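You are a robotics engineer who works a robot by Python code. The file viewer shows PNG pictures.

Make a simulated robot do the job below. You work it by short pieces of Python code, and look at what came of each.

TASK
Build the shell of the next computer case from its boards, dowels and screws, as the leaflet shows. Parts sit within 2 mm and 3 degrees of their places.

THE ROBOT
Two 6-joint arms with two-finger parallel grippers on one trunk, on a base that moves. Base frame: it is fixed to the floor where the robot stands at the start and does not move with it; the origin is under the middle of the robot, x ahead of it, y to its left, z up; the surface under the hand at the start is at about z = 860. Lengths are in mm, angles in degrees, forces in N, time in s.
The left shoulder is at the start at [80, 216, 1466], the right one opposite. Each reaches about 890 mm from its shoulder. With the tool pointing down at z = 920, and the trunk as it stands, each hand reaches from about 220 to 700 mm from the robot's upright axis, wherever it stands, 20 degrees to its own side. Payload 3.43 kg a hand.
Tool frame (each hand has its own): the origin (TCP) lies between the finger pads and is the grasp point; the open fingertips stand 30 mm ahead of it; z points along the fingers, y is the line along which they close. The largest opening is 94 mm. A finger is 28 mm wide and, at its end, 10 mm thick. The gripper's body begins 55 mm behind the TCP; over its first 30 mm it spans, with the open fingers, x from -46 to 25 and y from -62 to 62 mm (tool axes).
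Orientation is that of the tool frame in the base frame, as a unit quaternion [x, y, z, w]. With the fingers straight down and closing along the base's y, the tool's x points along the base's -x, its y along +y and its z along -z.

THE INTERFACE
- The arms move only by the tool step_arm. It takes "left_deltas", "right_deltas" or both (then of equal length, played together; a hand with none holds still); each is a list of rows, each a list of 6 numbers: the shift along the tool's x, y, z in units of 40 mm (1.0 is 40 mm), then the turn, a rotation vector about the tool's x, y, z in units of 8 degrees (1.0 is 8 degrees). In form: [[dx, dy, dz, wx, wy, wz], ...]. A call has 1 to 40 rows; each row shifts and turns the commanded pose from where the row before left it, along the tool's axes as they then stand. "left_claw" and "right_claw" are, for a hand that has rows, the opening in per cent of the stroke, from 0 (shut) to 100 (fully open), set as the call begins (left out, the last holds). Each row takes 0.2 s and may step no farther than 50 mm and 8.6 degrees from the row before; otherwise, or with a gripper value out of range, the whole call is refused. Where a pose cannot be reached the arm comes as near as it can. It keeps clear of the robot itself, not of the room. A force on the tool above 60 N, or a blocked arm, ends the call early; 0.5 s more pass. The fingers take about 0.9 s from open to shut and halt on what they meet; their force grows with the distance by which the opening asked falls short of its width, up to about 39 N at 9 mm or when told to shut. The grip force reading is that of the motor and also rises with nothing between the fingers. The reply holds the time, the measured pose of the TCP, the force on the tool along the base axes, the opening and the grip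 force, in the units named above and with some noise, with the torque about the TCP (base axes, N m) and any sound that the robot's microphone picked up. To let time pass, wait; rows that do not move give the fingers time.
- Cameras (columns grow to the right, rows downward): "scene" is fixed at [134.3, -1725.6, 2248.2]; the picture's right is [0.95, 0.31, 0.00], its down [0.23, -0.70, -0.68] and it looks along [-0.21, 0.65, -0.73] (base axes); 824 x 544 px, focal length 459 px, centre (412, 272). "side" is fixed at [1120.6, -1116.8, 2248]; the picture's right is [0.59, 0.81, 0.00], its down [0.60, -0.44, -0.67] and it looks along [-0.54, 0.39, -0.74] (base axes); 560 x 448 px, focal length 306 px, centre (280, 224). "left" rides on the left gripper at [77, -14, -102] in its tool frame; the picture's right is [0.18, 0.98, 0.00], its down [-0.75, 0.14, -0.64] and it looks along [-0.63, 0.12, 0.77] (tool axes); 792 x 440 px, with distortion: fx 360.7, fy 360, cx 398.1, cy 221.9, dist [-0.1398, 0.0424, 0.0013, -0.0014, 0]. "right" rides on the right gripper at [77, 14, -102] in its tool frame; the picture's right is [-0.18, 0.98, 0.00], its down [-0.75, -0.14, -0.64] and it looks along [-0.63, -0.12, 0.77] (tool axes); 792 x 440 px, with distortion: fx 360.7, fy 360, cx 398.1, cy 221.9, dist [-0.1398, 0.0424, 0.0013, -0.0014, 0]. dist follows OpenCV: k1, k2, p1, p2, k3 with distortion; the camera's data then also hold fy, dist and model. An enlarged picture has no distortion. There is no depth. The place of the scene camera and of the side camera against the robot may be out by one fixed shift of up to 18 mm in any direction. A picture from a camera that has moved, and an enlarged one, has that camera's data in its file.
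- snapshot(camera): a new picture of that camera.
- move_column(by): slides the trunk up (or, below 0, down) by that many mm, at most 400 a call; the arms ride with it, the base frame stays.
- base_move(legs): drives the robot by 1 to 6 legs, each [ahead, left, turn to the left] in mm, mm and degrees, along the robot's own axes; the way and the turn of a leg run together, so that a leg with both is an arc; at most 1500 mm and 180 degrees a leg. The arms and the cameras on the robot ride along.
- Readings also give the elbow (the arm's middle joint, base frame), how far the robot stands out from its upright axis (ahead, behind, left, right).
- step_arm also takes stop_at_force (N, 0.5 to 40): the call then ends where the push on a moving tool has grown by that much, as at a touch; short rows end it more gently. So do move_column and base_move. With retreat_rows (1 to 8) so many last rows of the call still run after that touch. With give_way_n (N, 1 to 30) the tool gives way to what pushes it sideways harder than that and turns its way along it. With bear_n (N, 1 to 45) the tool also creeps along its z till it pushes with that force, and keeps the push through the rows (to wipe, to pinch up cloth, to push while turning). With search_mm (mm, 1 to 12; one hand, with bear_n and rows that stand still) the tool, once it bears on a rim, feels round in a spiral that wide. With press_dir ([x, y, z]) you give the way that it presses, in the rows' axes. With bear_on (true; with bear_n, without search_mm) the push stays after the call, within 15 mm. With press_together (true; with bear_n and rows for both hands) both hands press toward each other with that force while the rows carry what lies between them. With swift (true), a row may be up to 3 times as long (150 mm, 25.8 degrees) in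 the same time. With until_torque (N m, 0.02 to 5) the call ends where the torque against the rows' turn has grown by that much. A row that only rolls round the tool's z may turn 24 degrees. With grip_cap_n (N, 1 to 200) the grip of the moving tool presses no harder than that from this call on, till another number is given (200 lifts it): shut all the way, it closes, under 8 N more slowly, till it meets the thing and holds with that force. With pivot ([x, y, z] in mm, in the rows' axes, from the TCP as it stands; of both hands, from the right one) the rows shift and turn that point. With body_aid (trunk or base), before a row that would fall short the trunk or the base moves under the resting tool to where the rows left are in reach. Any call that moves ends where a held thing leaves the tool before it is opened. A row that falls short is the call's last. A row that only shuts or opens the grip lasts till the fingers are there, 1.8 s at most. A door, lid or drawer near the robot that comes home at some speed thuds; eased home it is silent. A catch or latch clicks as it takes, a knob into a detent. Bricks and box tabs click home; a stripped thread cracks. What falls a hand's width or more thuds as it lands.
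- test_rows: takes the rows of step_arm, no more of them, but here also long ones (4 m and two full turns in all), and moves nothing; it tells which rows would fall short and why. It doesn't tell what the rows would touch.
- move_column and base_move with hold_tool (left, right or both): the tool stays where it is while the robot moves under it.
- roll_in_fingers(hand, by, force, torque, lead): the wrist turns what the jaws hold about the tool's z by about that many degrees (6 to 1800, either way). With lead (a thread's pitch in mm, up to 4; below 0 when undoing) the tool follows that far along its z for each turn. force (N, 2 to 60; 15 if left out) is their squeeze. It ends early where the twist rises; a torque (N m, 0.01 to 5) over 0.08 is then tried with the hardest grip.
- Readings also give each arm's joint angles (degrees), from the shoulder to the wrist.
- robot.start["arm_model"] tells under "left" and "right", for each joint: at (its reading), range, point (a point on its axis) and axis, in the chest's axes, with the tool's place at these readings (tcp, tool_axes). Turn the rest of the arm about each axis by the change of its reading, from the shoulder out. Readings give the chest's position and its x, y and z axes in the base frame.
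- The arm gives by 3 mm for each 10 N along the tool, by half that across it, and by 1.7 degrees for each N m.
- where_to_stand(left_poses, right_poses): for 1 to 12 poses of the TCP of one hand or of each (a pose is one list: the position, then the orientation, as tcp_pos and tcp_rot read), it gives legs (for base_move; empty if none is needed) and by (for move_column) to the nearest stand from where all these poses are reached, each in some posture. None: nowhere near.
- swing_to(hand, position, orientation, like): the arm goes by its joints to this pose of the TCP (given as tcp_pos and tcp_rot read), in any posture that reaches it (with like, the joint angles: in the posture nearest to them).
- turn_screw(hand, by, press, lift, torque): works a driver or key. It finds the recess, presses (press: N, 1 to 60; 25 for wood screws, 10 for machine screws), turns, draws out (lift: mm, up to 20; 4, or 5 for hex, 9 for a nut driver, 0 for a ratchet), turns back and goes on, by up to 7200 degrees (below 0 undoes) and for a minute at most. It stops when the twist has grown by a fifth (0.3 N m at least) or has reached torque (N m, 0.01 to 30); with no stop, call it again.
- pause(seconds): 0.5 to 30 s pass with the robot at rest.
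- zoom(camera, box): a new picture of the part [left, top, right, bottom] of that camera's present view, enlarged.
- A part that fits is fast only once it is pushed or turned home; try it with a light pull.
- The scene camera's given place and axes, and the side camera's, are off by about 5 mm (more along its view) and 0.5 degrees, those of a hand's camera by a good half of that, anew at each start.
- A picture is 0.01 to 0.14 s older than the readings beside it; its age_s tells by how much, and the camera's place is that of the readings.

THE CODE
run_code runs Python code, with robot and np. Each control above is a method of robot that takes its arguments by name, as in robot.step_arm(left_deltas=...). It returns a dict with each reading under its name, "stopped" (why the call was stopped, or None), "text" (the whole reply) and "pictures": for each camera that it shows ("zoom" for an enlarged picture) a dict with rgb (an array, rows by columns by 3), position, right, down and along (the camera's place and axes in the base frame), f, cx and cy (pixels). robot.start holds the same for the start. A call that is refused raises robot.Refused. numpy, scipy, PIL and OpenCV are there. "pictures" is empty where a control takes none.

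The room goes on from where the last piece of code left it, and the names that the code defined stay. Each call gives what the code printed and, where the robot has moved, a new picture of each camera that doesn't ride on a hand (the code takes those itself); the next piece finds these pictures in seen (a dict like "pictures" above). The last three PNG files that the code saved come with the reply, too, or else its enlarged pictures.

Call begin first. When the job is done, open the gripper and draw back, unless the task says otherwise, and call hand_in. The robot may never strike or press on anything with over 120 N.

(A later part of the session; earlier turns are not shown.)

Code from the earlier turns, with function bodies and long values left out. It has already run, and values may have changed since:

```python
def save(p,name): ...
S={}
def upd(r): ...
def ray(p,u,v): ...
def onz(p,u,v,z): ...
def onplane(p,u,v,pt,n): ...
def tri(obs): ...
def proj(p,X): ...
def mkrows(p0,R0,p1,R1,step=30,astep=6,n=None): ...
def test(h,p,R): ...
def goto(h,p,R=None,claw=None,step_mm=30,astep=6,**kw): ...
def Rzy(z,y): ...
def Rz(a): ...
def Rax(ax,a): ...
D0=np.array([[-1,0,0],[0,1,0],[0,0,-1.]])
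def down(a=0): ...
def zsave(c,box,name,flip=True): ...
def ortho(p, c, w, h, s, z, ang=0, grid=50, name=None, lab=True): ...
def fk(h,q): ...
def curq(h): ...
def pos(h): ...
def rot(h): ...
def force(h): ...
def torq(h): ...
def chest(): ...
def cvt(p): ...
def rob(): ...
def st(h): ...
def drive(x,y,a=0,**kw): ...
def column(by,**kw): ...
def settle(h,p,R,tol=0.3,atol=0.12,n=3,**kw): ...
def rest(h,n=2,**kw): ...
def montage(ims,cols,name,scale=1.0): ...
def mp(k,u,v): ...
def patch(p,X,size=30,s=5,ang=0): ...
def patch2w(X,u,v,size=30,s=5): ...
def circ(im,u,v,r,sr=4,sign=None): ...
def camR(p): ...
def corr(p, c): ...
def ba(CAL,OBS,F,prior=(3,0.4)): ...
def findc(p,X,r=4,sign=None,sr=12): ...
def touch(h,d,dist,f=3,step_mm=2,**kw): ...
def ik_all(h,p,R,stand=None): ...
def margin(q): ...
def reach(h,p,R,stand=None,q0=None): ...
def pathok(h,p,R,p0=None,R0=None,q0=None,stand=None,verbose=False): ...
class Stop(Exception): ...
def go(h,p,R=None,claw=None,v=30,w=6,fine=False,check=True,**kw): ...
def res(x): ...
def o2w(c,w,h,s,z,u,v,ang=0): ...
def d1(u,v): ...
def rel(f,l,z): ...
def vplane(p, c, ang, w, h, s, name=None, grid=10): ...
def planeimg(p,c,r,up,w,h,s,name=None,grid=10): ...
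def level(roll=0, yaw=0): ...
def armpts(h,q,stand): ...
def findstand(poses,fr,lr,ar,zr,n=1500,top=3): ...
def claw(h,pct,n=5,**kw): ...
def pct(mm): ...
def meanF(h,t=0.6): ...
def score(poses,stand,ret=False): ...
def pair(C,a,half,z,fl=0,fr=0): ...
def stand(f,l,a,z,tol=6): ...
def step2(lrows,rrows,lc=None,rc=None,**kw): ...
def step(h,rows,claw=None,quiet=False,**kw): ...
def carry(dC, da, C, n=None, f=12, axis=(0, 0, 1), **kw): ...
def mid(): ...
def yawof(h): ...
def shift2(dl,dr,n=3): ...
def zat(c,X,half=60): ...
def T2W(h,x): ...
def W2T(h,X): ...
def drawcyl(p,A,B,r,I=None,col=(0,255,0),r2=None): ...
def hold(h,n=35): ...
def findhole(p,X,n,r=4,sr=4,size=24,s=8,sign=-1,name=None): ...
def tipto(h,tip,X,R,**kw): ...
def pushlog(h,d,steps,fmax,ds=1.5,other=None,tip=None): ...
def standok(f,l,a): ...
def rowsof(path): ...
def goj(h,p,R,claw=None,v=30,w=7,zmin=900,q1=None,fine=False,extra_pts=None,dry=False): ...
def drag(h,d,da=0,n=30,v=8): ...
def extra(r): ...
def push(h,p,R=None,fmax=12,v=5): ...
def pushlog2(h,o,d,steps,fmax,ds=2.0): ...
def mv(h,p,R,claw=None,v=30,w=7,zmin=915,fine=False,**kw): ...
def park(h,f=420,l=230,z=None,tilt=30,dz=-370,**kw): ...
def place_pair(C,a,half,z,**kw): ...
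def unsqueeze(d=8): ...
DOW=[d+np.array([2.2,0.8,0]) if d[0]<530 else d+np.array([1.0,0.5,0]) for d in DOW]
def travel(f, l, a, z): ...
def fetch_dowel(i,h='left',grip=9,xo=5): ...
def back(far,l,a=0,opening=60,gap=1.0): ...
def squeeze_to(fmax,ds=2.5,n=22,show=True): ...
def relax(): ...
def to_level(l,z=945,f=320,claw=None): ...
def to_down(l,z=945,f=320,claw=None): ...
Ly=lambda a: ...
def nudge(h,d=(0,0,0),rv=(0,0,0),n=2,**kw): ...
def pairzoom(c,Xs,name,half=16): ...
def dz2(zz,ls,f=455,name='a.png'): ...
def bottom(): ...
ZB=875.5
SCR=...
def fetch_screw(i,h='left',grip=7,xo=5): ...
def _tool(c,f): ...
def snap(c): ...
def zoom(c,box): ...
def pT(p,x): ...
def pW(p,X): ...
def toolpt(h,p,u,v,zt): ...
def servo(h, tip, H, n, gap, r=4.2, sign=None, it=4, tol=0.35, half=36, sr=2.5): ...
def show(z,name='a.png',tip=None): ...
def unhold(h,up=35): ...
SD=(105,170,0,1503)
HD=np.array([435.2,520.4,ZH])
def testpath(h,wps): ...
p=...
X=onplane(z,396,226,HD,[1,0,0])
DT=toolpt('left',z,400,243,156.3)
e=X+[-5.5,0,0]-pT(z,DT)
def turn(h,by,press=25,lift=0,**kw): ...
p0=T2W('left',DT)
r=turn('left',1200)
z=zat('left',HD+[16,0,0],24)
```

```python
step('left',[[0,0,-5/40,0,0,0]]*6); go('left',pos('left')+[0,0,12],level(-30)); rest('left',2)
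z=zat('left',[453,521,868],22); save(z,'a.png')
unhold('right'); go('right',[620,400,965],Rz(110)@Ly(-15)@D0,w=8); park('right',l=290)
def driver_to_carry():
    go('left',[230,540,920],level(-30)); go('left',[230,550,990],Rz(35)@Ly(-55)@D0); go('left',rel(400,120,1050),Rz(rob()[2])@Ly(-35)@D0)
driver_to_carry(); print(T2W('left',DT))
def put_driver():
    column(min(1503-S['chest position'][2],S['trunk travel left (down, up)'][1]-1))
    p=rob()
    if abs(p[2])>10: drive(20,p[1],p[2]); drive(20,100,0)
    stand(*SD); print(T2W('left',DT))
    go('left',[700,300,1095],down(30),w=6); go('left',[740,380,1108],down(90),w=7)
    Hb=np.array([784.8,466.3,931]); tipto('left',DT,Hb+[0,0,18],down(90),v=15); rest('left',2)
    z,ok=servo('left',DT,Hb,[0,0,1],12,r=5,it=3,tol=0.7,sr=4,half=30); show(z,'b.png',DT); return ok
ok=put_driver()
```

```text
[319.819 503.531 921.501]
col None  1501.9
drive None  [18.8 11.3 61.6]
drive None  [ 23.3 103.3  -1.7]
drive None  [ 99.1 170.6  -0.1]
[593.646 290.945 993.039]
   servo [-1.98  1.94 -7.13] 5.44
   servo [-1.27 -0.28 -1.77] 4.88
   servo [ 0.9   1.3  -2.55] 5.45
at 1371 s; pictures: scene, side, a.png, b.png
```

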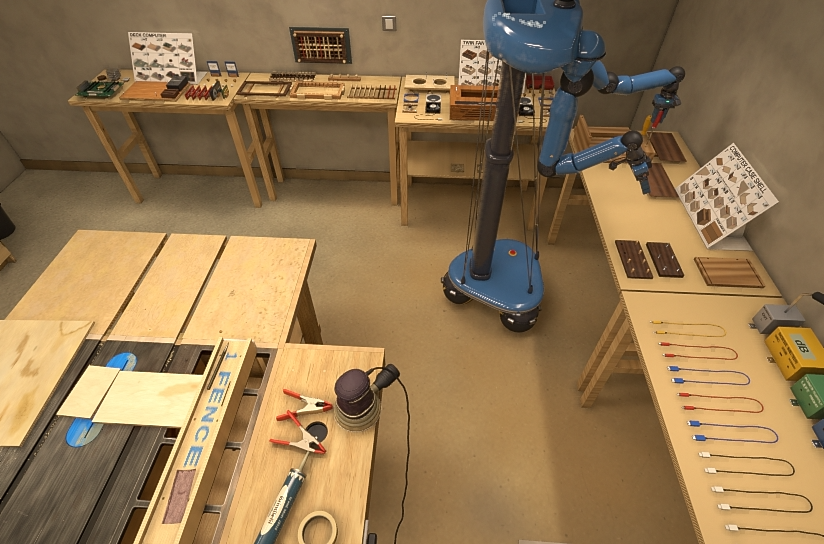

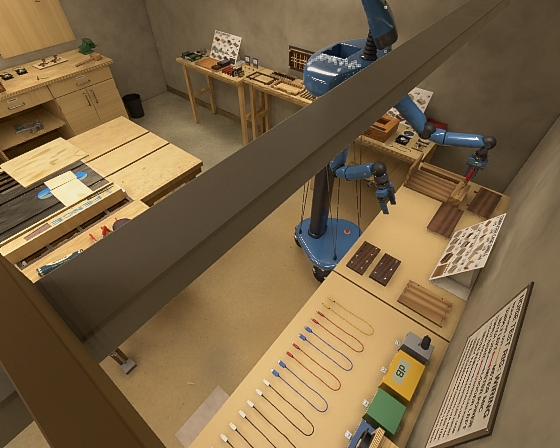

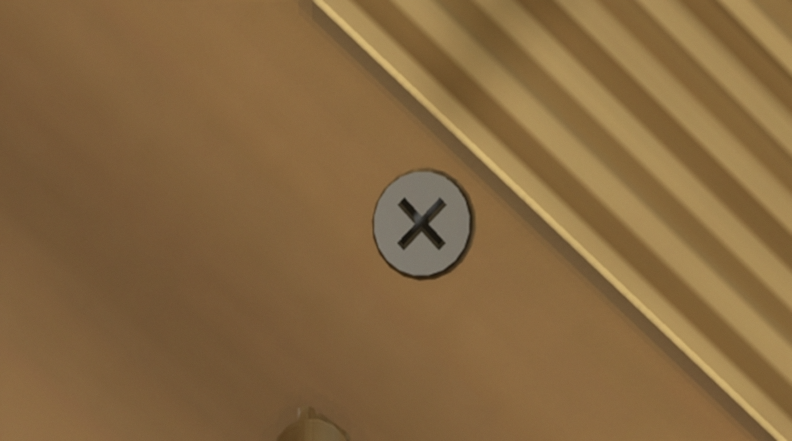

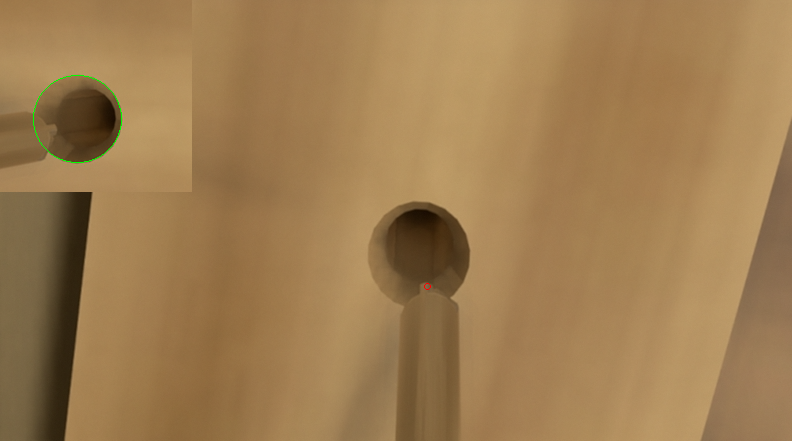

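```python
touch('left',[0,0,-1],40,7,2); print(st('left'))
if pos('left')[2]<1070: touch('left',[0,0,-1],pos('left')[2]-1017,7,2); print(st('left'))
```

```text
left p=[ 781.5  471.1 1059.2] z=[ 0.001 -0.004 -1.   ] y=[-1.    -0.002 -0.001] F=[ 0.3 -3.1 -0.3] T=[-0.25  0.01  0.01] w=27.1 g=38.9 J=[  8.  46.  48.   0. -94.  82.]
  >> stopped in row 22 (left hand): touch
left p=[ 783.2  469.7 1023.8] z=[-0.002 -0.001 -1.   ] y=[-1.     0.001  0.002] F=[-1.4 -0.5  1. ] T=[-0.05  0.12 -0.03] w=27.1 g=38.9 J=[  8.  48.  38.   0. -86.  82.]
at 1381 s; pictures: scene, side
```

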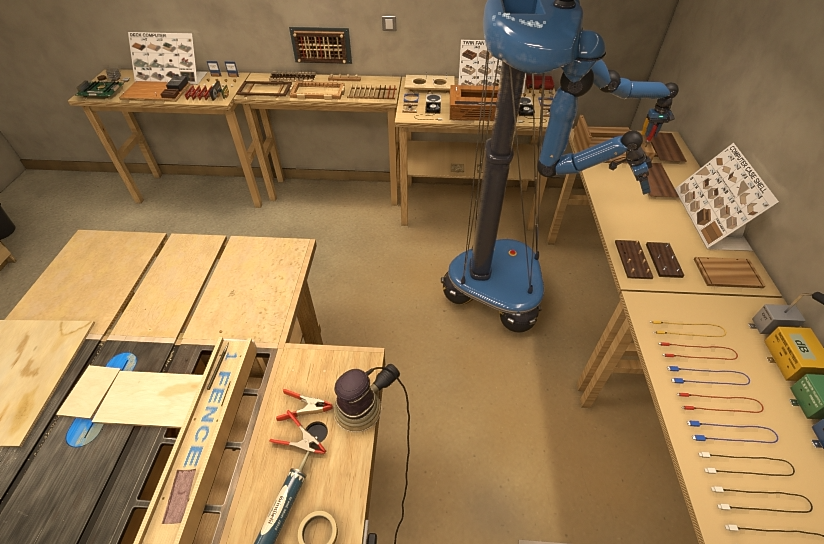

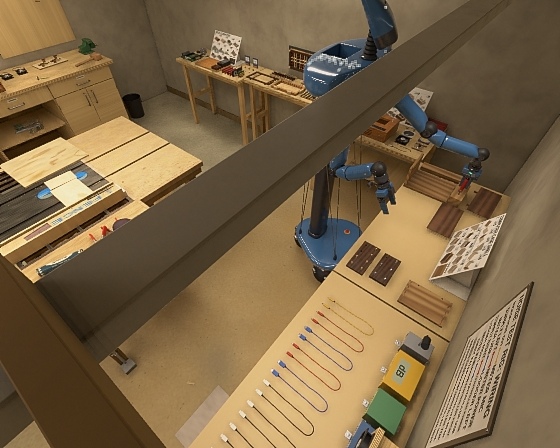

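```python
claw('left',pct(50),5); go('left',pos('left')+[0,0,80],v=12); rest('left',2); z=zat('left',[784,467,1056],70); save(z,'a.png')
go('left',[700,480,1120],Ly(-15)@down(30),w=8); park('left',f=400,l=330)
print(pathok('right',np.array([461,521,1060.]),down(90)))
mv('right',[461,440,1075],Rz(80)@Ly(-12)@D0,claw=pct(50),w=8); go('right',[461,521,1055],down(90)); rest('right',2)
p=snap('right'); ortho(p,[461,560],200,120,4,1010.3,0,grid=10,name='b.png'); print(st('right'))
```

```text
(True, 5.366618430278692, array([-63.707,  55.61 ,  29.665,  -0.015, -85.265, -26.207]))
  >> right hand out of reach, approached as far as the arm can: row 19 (row 19: the arm would meet the robot's body; short by 24.0 mm and 4.0 degrees)
Traceback (most recent call last):
  File "code126", line 5, in <module>
    mv('right',[461,440,1075],Rz(80)@Ly(-12)@D0,claw=pct(50),w=8); go('right',[461,521,1055],down(90)); rest('right',2)
    ~~^^^^^^^^^^^^^^^^^^^^^^^^^^^^^^^^^^^^^^^^^^^^^^^^^^^^^^^^^^^
  File "code68", line 5, in mv
    if pathok(h,p,R)[0]: return go(h,p,R,claw,v,w,fine=fine)
                                ~~^^^^^^^^^^^^^^^^^^^^^^^^^^
  File "code24", line 27, in go
    if 'out of reach' in r['text']: raise Stop('out of reach')
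                                    ^^^^^^^^^^^^^^^^^^^^^^^^^^
Stop: out of reach
at 1393 s; pictures: scene, side, a.png
```

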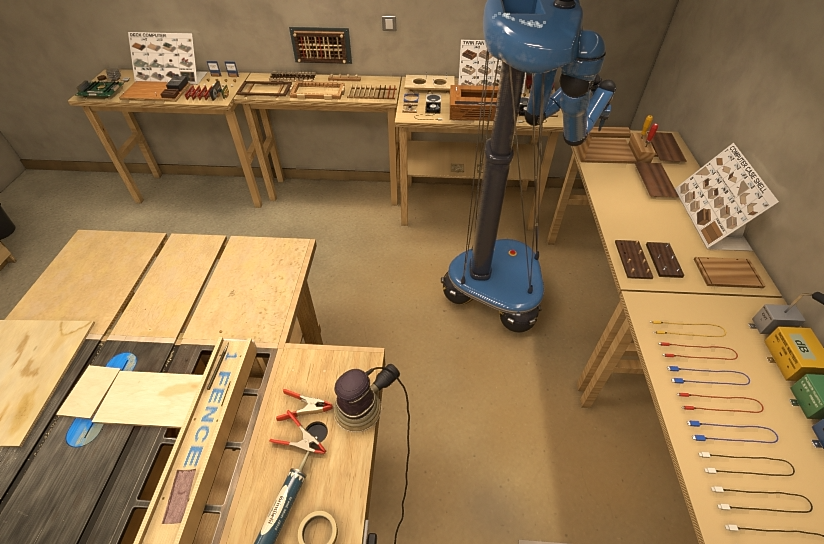

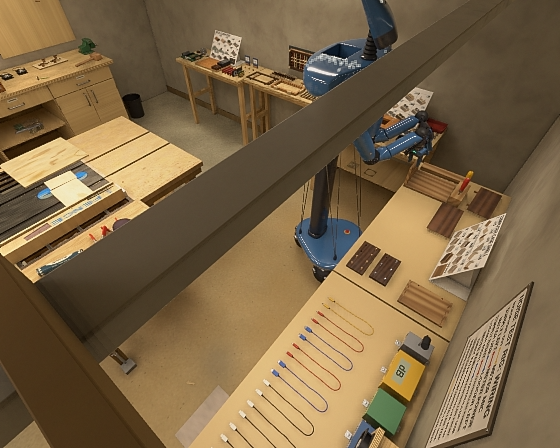

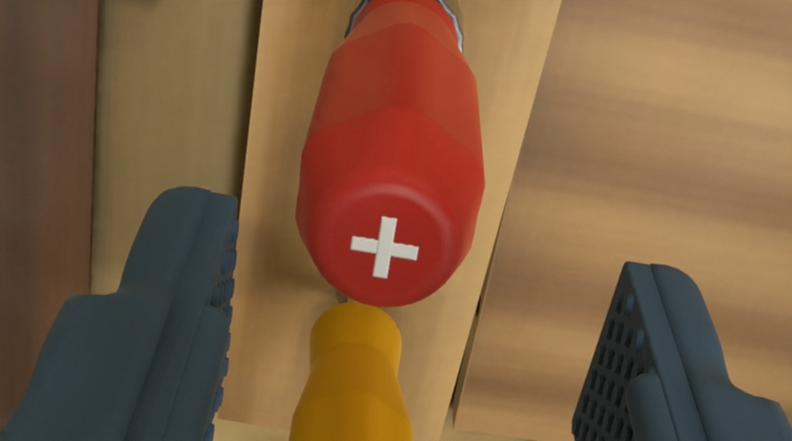

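```python
def capsules(h,q,stand=None):
    if stand is None: c,C=chest()
    else: c=np.array([stand[0],stand[1],stand[3]]);C=Rz(stand[2])
    p,R,pts=fk(h,q); p=C@p+c; R=C@R; sh,el,wr=[C@pts[i]+c for i in(1,2,4)]
    sg=-1 if h=='left' else 1
    T=lambda x:p+R@np.array(x,float)
    out=[(sh+(el-sh)*t,62) for t in np.linspace(0.3,1,5)]+[(el+(wr-el)*t,52) for t in np.linspace(0,1,7)]+[(T([0,0,z]),46) for z in(-160,-120)]
    out+=[(T([-10,y,-85]),38) for y in(-28,28)]+[(T([85,sg*14+y,-112]),22) for y in(-25,0,25)]+[(T([0,y,z]),16) for y in(-45,45) for z in(-30,15)]
    return np.array([o[0] for o in out]),np.array([o[1] for o in out])
def armgap(ql,qr,stand=None):
    a,ra=capsules('left',ql,stand);b,rb=capsules('right',qr,stand)
    return (np.linalg.norm(a[:,None]-b[None],axis=2)-ra[:,None]-rb[None]).min()
_pathok0=pathok
def pathok(h,p,R,**kw):
    ok,m,q=_pathok0(h,p,R,**kw)
    if ok and not kw:
        o='right' if h=='left' else 'left'; f=lambda x:armgap(x,curq(o)) if h=='left' else armgap(curq(o),x)
        g0=f(curq(h)); g=min(f(curq(h)+(q-curq(h))*t) for t in(0.25,0.5,0.75,1))
        if g<10 and g<g0-3: raise Stop(f'{h} would come within {g:.0f} of the other arm')
    return ok,m,q
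print(armgap(curq('left'),curq('right')),st('right'),st('left'))
go('right',[480,250,1100],Rz(50)@Ly(-25)@D0); park('right',l=290); park('left')
poses=pair((573,410),0,135,945,0,180)+pair((573,410),0,124,893,0,180)+pair((530,350),45,124,893,0,180)+pair((528,320),90,124,893,0,180)+pair((528,320),90,135,945,0,180)+[('right',[461,521,1050],down(90)),('right',[461,521,995],down(90))]
sA=findstand(poses,(0,200),(-100,300),(10,60),(1400,1503),n=400,top=2)
```

```text
-3.3870809027433637 right p=[ 465.9  416.  1079.2] z=[ 0.061  0.214 -0.975] y=[-0.973  0.232 -0.01 ] F=[-0.4 -0.1  0.3] T=[0.01 0.05 0.  ] w=49.9 g=0.2 J=[ -57.   26.   86.    4. -100.  -18.] left p=[ 498.3  496.6 1136.4] z=[ 0.497  0.003 -0.867] y=[-0.007  1.    -0.001] F=[-0.1  0.5  0.1] T=[-0.   -0.01 -0.02] w=50.0 g=0.1 J=[  28.  -10.  140.   14. -102.  -21.]
9.5 [ 157.  101.   29. 1497.] [[-3, 24, 67, 0, -91, -116], [-24, 8, 90, 0, -98, -37], [-4, 25, 55, 0, -81, -115], [-25, 10, 78, 0, -88, -36], [-10, -3, 93, 0, -90, -64], [-19, 11, 76, 0, -87, -88], [-30, -12, 101, 0, -90, 2], [-20, 24, 57, 0, -81, -131], [-31, -14, 113, 0, -99, 2], [-19, 24, 68, 0, -91, -132], [-48, 41, 57, 0, -98, -13], [-48, 42, 45, 0, -87, -13]]
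10.2 [ 200.   66.   38. 1471.] [[-8, 27, 67, 0, -94, -120], [-24, 3, 100, 0, -103, -28], [-9, 27, 57, 0, -84, -119], [-24, 4, 89, 0, -94, -27], [-12, -1, 96, 0, -95, -71], [-17, 5, 89, 0, -94, -80], [-31, -12, 107, 0, -94, -7], [-17, 16, 74, 0, -90, -124], [-31, -14, 117, 0, -104, -8], [-16, 17, 82, 0, -99, -126], [-45, 40, 63, 0, -103, -6], [-45, 40, 54, 0, -94, -6]]
at 1399 s; pictures: scene, side
```

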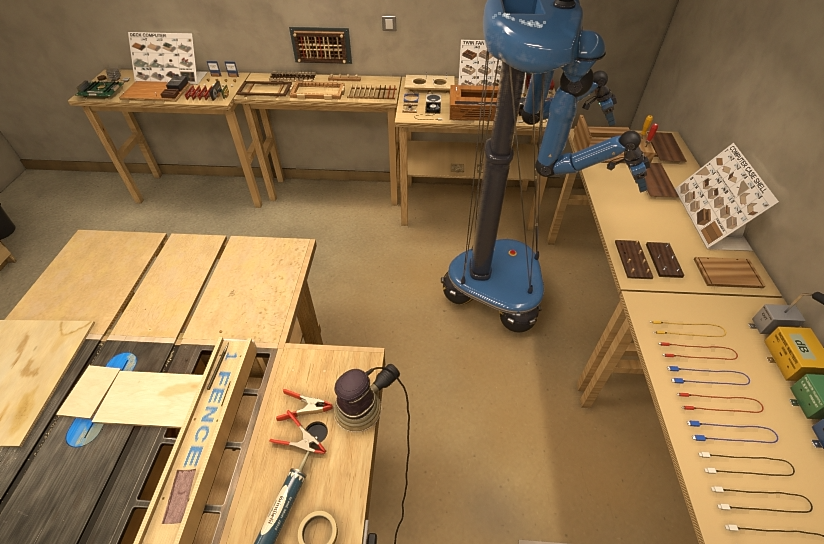

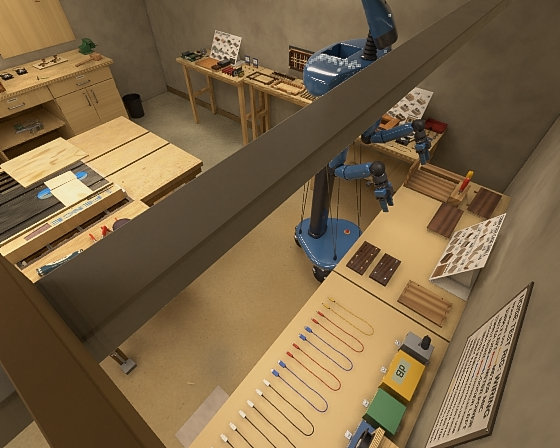

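```python
stand(180,80,35,1497); park('left',f=330,l=400)
mv('right',[461,440,1075],Rz(80)@Ly(-12)@D0,claw=pct(50),w=8); go('right',[461,521,1055],down(90)); rest('right',2)
p=snap('right'); ortho(p,[461,560],200,120,4,1010.3,0,grid=10,name='b.png'); print(st('right'))
```

```text
drive None  [181.1  82.6  34.9]
col None  1499.4
right p=[ 461.2  522.7 1056. ] z=[-0.004 -0.001 -1.   ] y=[-1.    -0.005  0.004] F=[-0.6  0.1  0.5] T=[-0.04 -0.02  0.  ] w=49.9 g=0.1 J=[ -46.   39.   61.    0. -100.  -10.]
at 1412 s; pictures: scene, side, b.png
```

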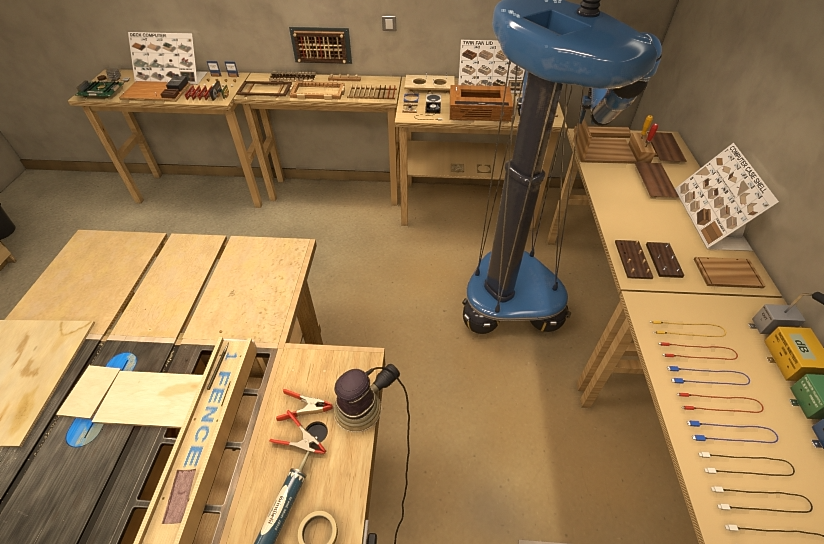

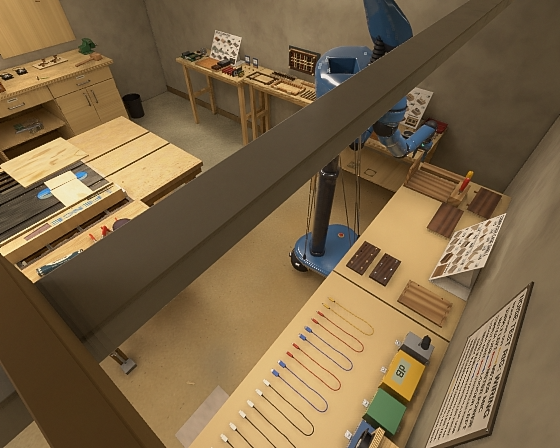

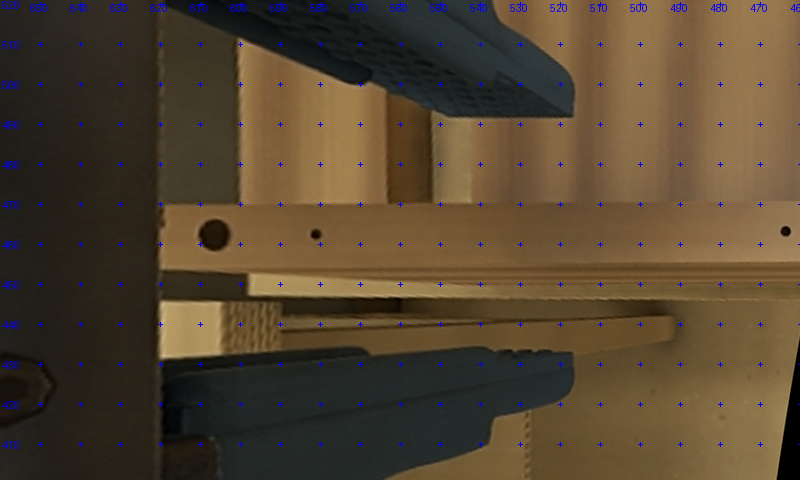

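```python
go('right',[462.8,522,997],down(90.4),v=10,stop_at_force=5); claw('right',0,6); print(st('right'))
nudge('right',[0,0,0.8]); 
push('right',pos('right')+[-25,-10,0],down(90.4),fmax=12,v=4); push('right',pos('right')+[-5,-100,0],down(90.4),fmax=12,v=4)
claw('right',pct(50),5); go('right',pos('right')+[0,0,62],v=15); rest('right',2)
p=snap('right'); ortho(p,[480,450],300,200,3,1010.3,0,grid=10,name='a.png')
go('right',[530,260,1040],down(90)); go('right',[570,270,985],down(90),claw=pct(60)); rest('right',2)
p=snap('right'); ortho(p,[570,380],300,360,2.5,ZB,0,grid=10,name='b.png')
```

```text
right p=[462.4 520.6 995.5] z=[-0.004  0.002 -1.   ] y=[-1.    -0.005  0.004] F=[ 1.6 -0.5  0.6] T=[-0.01 -0.04  0.  ] w=19.1 g=39.1 J=[-45.  39.  50.   0. -89. -10.]
right p=[438.2 511.1 995.5] z=[-0.004 -0.001 -1.   ] y=[-1.    -0.008  0.004] F=[ 1.5 -0.1 -3.9] T=[-0.08  0.11  0.07] w=19.1 g=39.1 J=[-48.  36.  56.   0. -92.  -8.]
right p=[433.4 411.6 995.7] z=[ 0.  0. -1.] y=[-1.    -0.019  0.   ] F=[ 0.3  3.3 -0.2] T=[-0.17 -0.15  0.43] w=19.1 g=39.0 J=[ -47.   18.   86.    0. -103.   -9.]
Traceback (most recent call last):
  File "code129", line 7, in <module>
    go('right',[530,260,1040],down(90)); go('right',[570,270,985],down(90),claw=pct(60)); rest('right',2)
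    ~~^^^^^^^^^^^^^^^^^^^^^^^^^^^^^^^^^
  File "code24", line 24, in go
    if not ok: raise Stop(f'{h} to {p}: {m}')
               ^^^^^^^^^^^^^^^^^^^^^^^^^^^^^^
Stop: right to [ 530.  260. 1040.]: limit at 0.24 [ -43.   15.  100.   -0. -115.  -12.]
at 1428 s; pictures: scene, side, a.png
```

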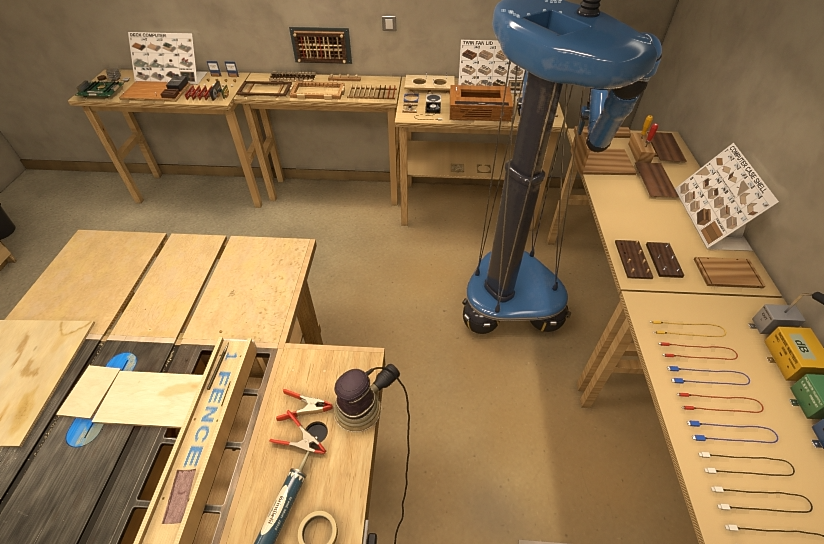

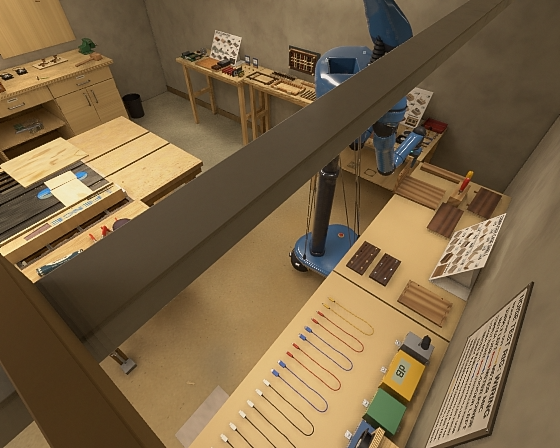

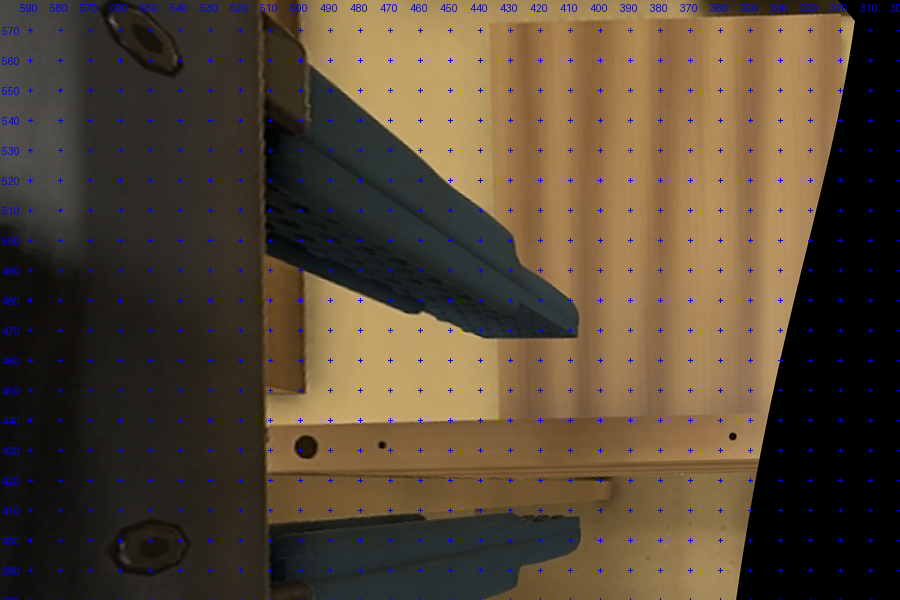

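```python
import inspect
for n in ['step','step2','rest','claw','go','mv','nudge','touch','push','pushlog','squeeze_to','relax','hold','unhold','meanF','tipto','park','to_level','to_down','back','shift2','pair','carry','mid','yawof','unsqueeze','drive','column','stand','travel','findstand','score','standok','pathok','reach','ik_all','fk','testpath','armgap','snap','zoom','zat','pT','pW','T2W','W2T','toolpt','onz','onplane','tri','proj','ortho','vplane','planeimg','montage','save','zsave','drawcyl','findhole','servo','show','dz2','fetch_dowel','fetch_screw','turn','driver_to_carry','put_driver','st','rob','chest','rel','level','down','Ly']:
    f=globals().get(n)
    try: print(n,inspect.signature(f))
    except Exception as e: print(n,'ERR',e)
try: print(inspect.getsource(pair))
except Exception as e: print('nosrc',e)
st()
```

```text
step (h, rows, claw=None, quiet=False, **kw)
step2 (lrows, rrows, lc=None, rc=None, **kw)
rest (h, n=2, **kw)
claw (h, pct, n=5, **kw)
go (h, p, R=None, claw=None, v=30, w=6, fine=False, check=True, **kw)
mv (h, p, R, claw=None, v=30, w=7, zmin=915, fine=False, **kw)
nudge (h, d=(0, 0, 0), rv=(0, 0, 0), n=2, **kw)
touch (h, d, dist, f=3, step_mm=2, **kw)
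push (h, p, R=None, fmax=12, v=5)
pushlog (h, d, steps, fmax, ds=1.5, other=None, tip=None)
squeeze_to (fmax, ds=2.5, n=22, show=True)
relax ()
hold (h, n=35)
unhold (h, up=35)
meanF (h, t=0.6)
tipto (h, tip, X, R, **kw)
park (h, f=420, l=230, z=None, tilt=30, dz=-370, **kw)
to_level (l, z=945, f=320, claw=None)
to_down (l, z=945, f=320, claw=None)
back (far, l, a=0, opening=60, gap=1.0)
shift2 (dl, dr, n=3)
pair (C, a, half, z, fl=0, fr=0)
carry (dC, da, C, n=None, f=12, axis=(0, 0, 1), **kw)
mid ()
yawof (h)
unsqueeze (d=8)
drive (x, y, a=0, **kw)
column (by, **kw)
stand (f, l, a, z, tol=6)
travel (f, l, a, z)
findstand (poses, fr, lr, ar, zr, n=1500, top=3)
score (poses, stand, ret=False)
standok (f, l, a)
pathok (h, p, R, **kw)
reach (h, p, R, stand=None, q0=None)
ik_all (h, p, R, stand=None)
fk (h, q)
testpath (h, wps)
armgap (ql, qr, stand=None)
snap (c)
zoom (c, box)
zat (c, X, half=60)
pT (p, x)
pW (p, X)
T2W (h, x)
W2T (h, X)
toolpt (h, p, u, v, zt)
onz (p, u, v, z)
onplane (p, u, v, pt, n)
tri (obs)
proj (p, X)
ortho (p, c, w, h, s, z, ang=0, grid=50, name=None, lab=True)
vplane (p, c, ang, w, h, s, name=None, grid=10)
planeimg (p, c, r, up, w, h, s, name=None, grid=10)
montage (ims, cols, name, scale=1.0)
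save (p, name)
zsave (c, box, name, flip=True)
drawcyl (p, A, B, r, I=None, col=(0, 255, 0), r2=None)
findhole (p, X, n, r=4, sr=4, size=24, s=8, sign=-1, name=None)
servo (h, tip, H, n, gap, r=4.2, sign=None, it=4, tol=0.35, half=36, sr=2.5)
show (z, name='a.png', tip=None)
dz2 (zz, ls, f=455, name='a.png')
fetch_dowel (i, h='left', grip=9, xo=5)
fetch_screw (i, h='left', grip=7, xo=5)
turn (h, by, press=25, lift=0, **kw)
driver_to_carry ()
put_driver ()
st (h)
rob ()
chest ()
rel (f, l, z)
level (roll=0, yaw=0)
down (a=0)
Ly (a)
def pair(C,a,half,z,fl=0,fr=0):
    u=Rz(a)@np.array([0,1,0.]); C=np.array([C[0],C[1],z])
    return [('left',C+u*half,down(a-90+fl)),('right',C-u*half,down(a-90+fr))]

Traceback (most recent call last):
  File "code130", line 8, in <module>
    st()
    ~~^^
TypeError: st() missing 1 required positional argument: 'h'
at 1428 s; pictures: none, as the robot has not moved
```

```python
print(DOW,SCR)
st('left');st('right')
```

```text
[array([ 505.2, -216.2,  890.3]), array([ 504.8, -271.2,  890.3]), array([ 504.4, -326.2,  890.3]), array([ 504. , -381.2,  890.3]), array([ 565.8, -216.9,  890.3]), array([ 565.6, -272.1,  890.3]), array([ 565.4, -327.1,  890.3]), array([ 565. , -382.3,  890.3])] [array([ 634.2, -229. ,  896.2]), array([ 633.3, -299.1,  896.2]), array([ 632.8, -369.1,  896.2]), array([ 689.1, -229.4,  896.2]), array([ 688.5, -299.5,  896.2]), array([ 688. , -369.6,  896.2])]
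at 1428 s; pictures: none, as the robot has not moved
```

```python
print(st('left'));print(st('right'));print(rob(),S['chest position'])
p=snap('scene'); save(p,'a.png'); q=snap('side'); save(q,'b.png')
z=zoom('side',[200,30,420,206]); ortho(z,[680,250],1100,700,1.0,876,name='c.png')
```

```text
left p=[ 220.7  598.  1129.9] z=[ 0.41   0.284 -0.867] y=[-0.573  0.82  -0.002] F=[-1.4 -0.1 -0.2] T=[-0.03 -0.    0.01] w=50.0 g=0.1 J=[  51.  -11.  140.   24. -108.  -39.]
right p=[ 435.4  411.6 1057.3] z=[ 0.004  0.001 -1.   ] y=[-1.    -0.005 -0.004] F=[-0.3 -0.3 -0.1] T=[0.02 0.01 0.02] w=49.8 g=0.0 J=[ -47.   20.   94.   -0. -114.   -9.]
[177.79   76.846  35.4  ] [151.1, 127.3, 1499.3]
at 1428 s; pictures: a.png, b.png, c.png
```

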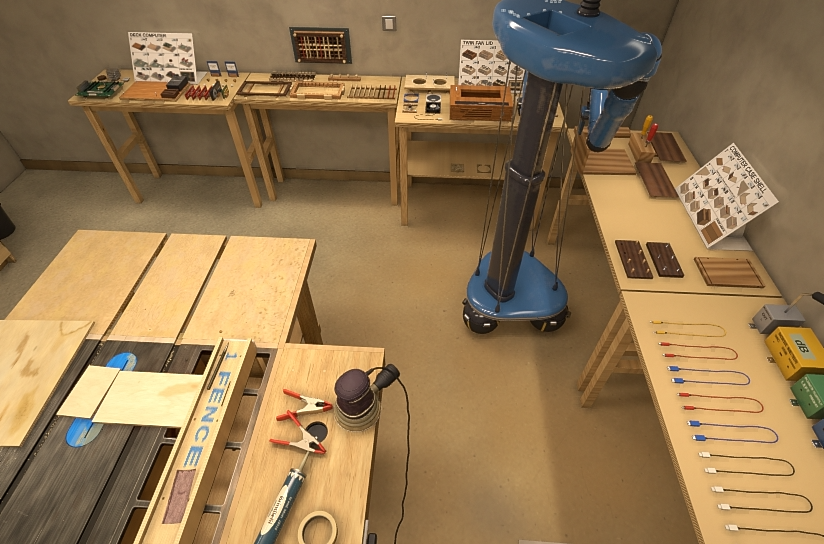

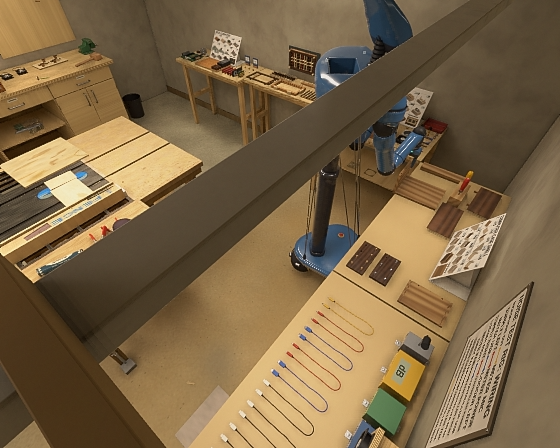

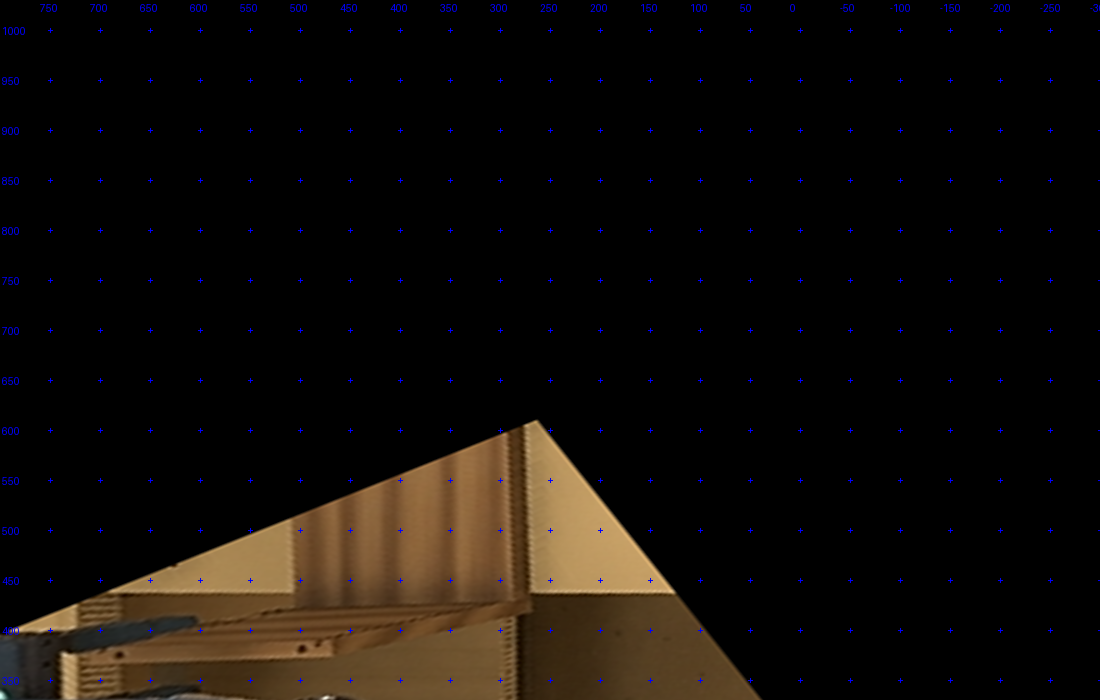

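```python
C=np.array([556,417.,893]); a0=1.4
P=pair(C,a0,136,930,0,180)
print([(h,p.round()) for h,p,R in P], score(pair(C,a0,124,893,0,180),(*rob(),chest()[0][2]),True))
go('right',[470,340,1062],Rz(90)@Ly(-12)@D0,claw=pct(60))
go('right',[540,270,1030],Rz(90)@Ly(-15)@D0)
go('right',P[1][1]+[0,-5,20],P[1][2],v=20)
print(st('right'))
p=snap('right'); ortho(p,[580,380],420,420,2,875.5,name='a.png')
print(testpath('left',[([480,600,1060],Rz(0)@Ly(-20)@D0),([540,580,1000],down(-60)),(P[0][1]+[0,5,20],P[0][2])]))
```

```text
[('left', array([553., 553., 930.])), ('right', array([559., 281., 930.]))] (np.float64(11.47819369100167), [array([  -6.302,   26.09 ,   53.662,    0.015,  -79.765, -117.709]), array([-25.636,   6.747,  81.535,  -0.001, -88.292, -30.371])])
right p=[560.5 276.4 949.3] z=[-0.001  0.007 -1.   ] y=[-1.    -0.022  0.   ] F=[ 0.2 -0.7 -0.9] T=[-0.01 -0.01 -0.02] w=60.3 g=0.1 J=[-24.   3.  96.   0. -99. -32.]
every row is in reach
at 1432 s; pictures: scene, side, a.png
```

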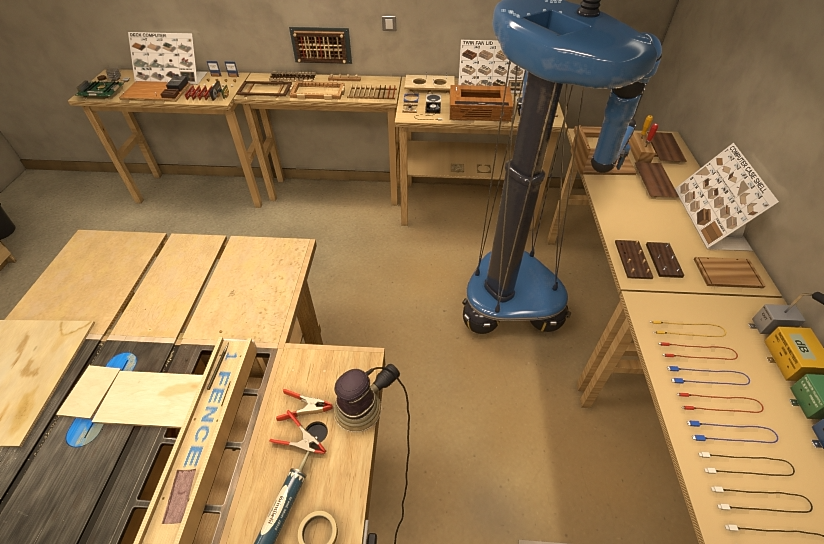

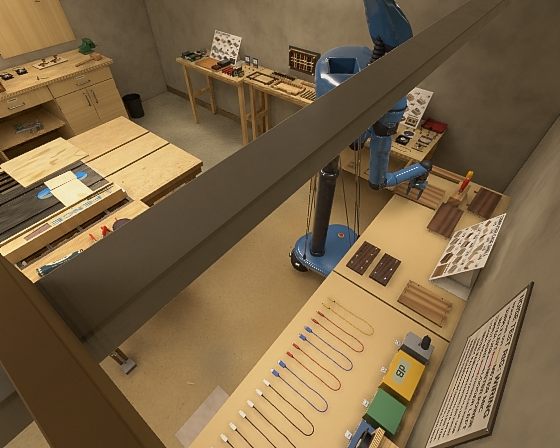

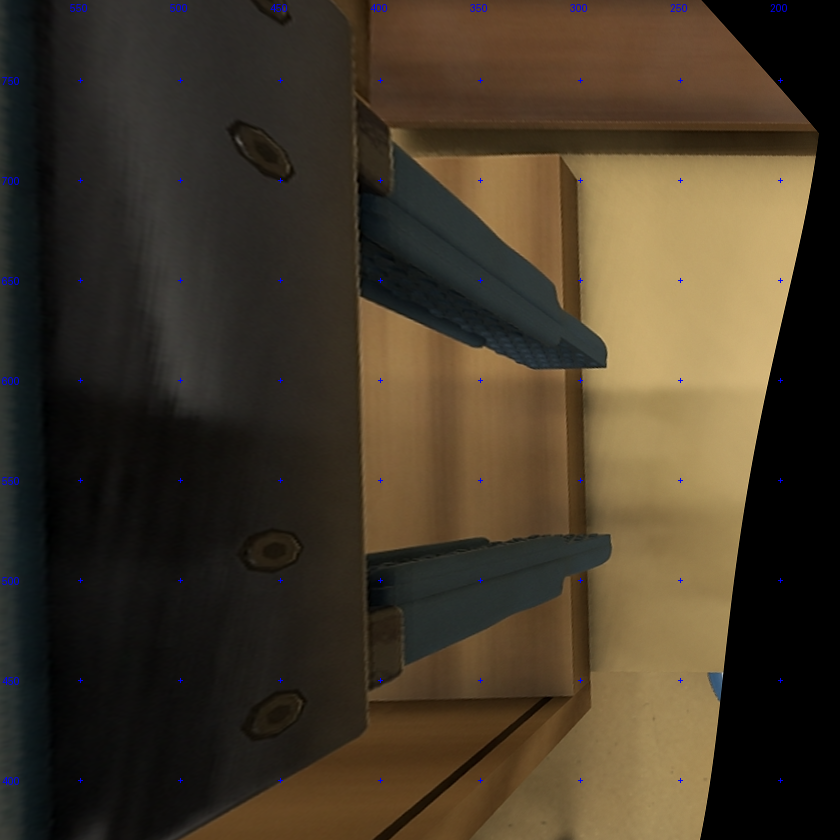

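```python
go('left',[480,600,1060],Rz(0)@Ly(-20)@D0,claw=pct(60)); go('left',[540,580,1000],down(-60)); go('left',P[0][1]+[0,3,15],P[0][2],v=20)
p=snap('left'); ortho(p,[580,460],420,420,2,875.5,name='a.png')
stn=(*rob(),chest()[0][2])
C=np.array([556,416.6,893])
for t in (0,0.25,0.5,0.75,1):
    Ct=C+(np.array([528,320,893])-C)*t
    m,qs=score(pair(Ct,a0+(90-a0)*t,124,893,0,180),stn,True); print(t,round(m,1),[q.round().tolist() for q in qs], round(armgap(qs[0],qs[1])))
print(st('left'))
```

```text
0 11.5 [[-6.0, 26.0, 54.0, 0.0, -80.0, -118.0], [-26.0, 7.0, 82.0, -0.0, -88.0, -30.0]] 118
0.25 15.3 [[-7.0, 13.0, 73.0, 0.0, -86.0, -95.0], [-20.0, 8.0, 80.0, -0.0, -88.0, -58.0]] 144
0.5 13.7 [[-10.0, 3.0, 87.0, 0.0, -89.0, -69.0], [-16.0, 12.0, 75.0, -0.0, -87.0, -84.0]] 144
0.75 7.5 [[-18.0, -6.0, 96.0, 0.0, -90.0, -39.0], [-16.0, 16.0, 69.0, -0.0, -85.0, -107.0]] 134
1 9.2 [[-31.0, -11.0, 100.0, 0.0, -90.0, -4.0], [-17.0, 20.0, 63.0, -0.0, -83.0, -127.0]] 96
left p=[555.7 555.1 944.4] z=[-0.003 -0.005 -1.   ] y=[ 1.     0.025 -0.004] F=[-0.3 -1.2  0.3] T=[-0.03  0.01  0.02] w=60.4 g=0.0 J=[  -5.   25.   66.    0.  -91. -118.]
at 1438 s; pictures: scene, side, a.png
```

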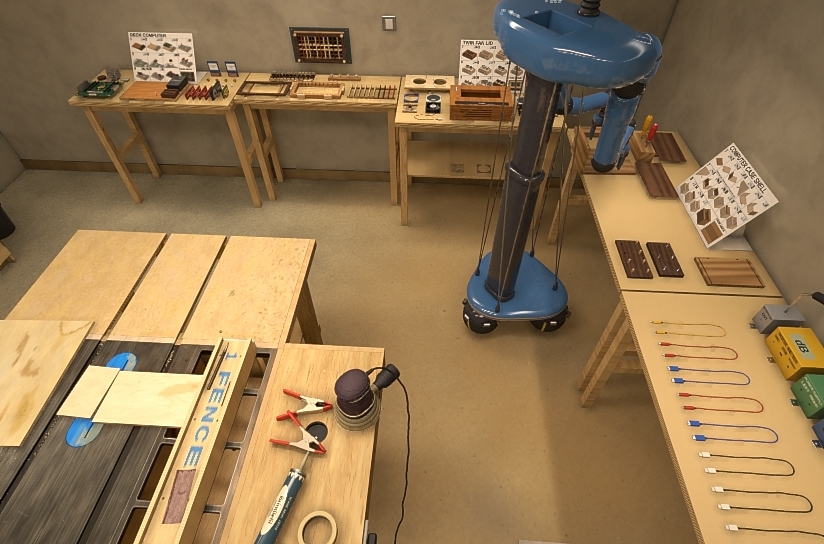

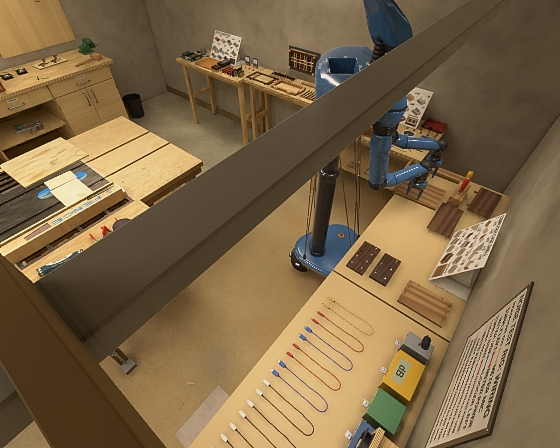

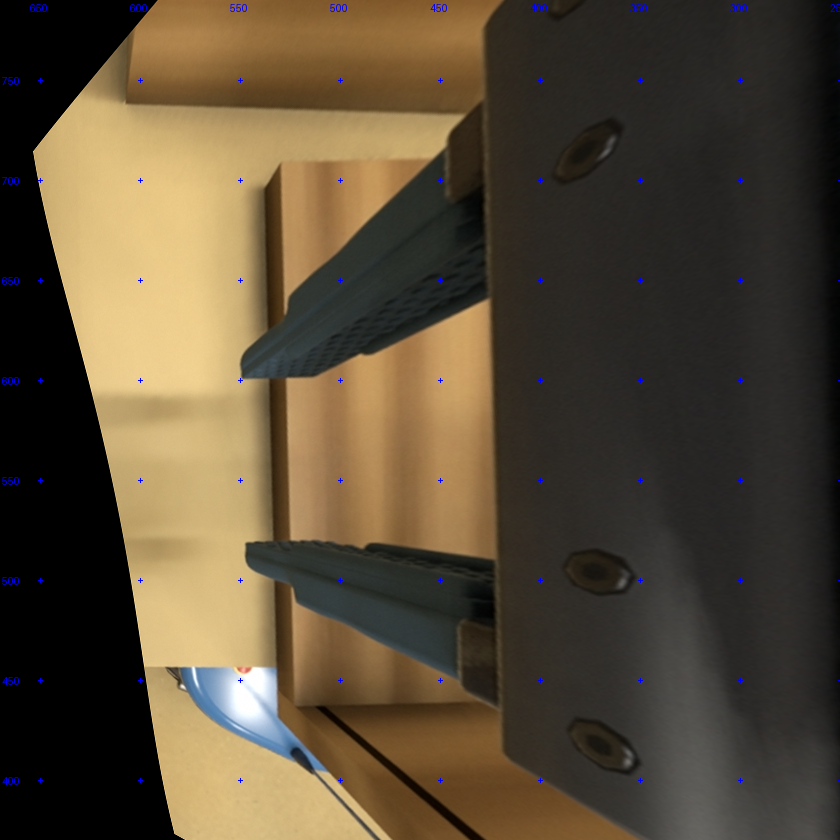

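```python
C=np.array([556,416.2,894])
for h,p_,R in pair(C,a0,131,920,0,180): go(h,p_,R,v=12,fine=1.2)
for h,p_,R in pair(C,a0,131,894,0,180): go(h,p_,R,v=6,stop_at_force=4); print(st(h))
Q=pair(C,a0,125,894,0,180)
shift2(Q[0][1]-pos('left'),Q[1][1]-pos('right'),n=3)
r=carry([0,0,0],0,mid(),n=5,f=10); print(st('left'));print(st('right'))
```

```text
left p=[553.4 546.1 896.2] z=[-0.002 -0.001 -1.   ] y=[ 1.     0.019 -0.002] F=[-0.3 -0.3 -0.3] T=[ 0.02 -0.01  0.03] w=60.4 g=0.0 J=[  -6.   25.   56.    0.  -81. -118.]
right p=[562.  283.6 893.6] z=[-0.002  0.003 -1.   ] y=[-1.    -0.022  0.002] F=[ 0.1  0.1 -0.1] T=[0.01 0.02 0.01] w=60.3 g=0.1 J=[-24.   4.  85.   0. -89. -32.]
left p=[551.4 540.4 893. ] z=[ 0.     0.013 -1.   ] y=[1.    0.025 0.   ] F=[-0.5 10.5 -2.9] T=[ 0.19 -0.03 -0.1 ] w=60.1 g=0.1 J=[  -7.   24.   57.   -0.  -81. -117.]
right p=[558.1 293.5 895. ] z=[-0.005 -0.007 -1.   ] y=[-1.    -0.025  0.005] F=[  1.8 -10.3   2.4] T=[-0.15  0.04  0.14] w=60.2 g=0.0 J=[-26.   6.  83.  -0. -89. -31.]
at 1449 s; pictures: scene, side
```

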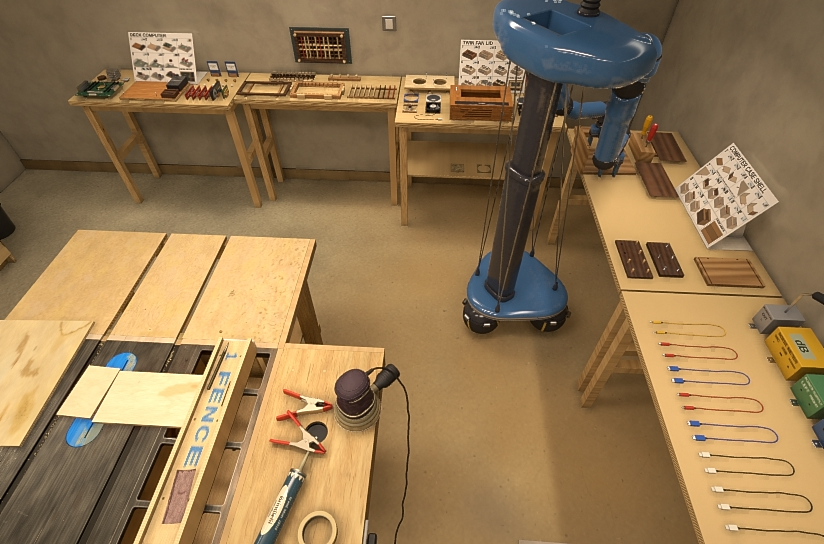

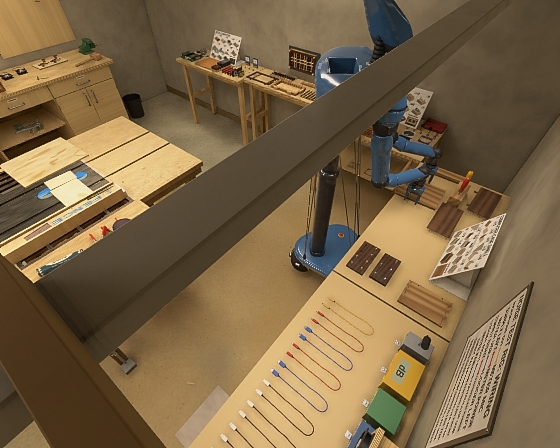

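```python
def rep(): print(mid().round(1),round(yawof('left'),1),round(yawof('right'),1),force('left').round(1),force('right').round(1))
r=carry([-32,-12,0],8,mid(),f=10); rep()
if not r['stopped']: r=carry([-6,-38,0],36,mid(),f=10); rep()
montage([snap('left'),snap('right')],2,'a.png')
```

```text
[524.6 404.9 894.2] -80.8 99.3 [-3.1  9.6 -1.6] [  2.6 -10.4   2.4]
[519.  366.3 893.3] -44.7 135.3 [-7.9  9.   1.7] [ 8.5 -8.4 -2.7]
at 1453 s; pictures: scene, side, a.png
```

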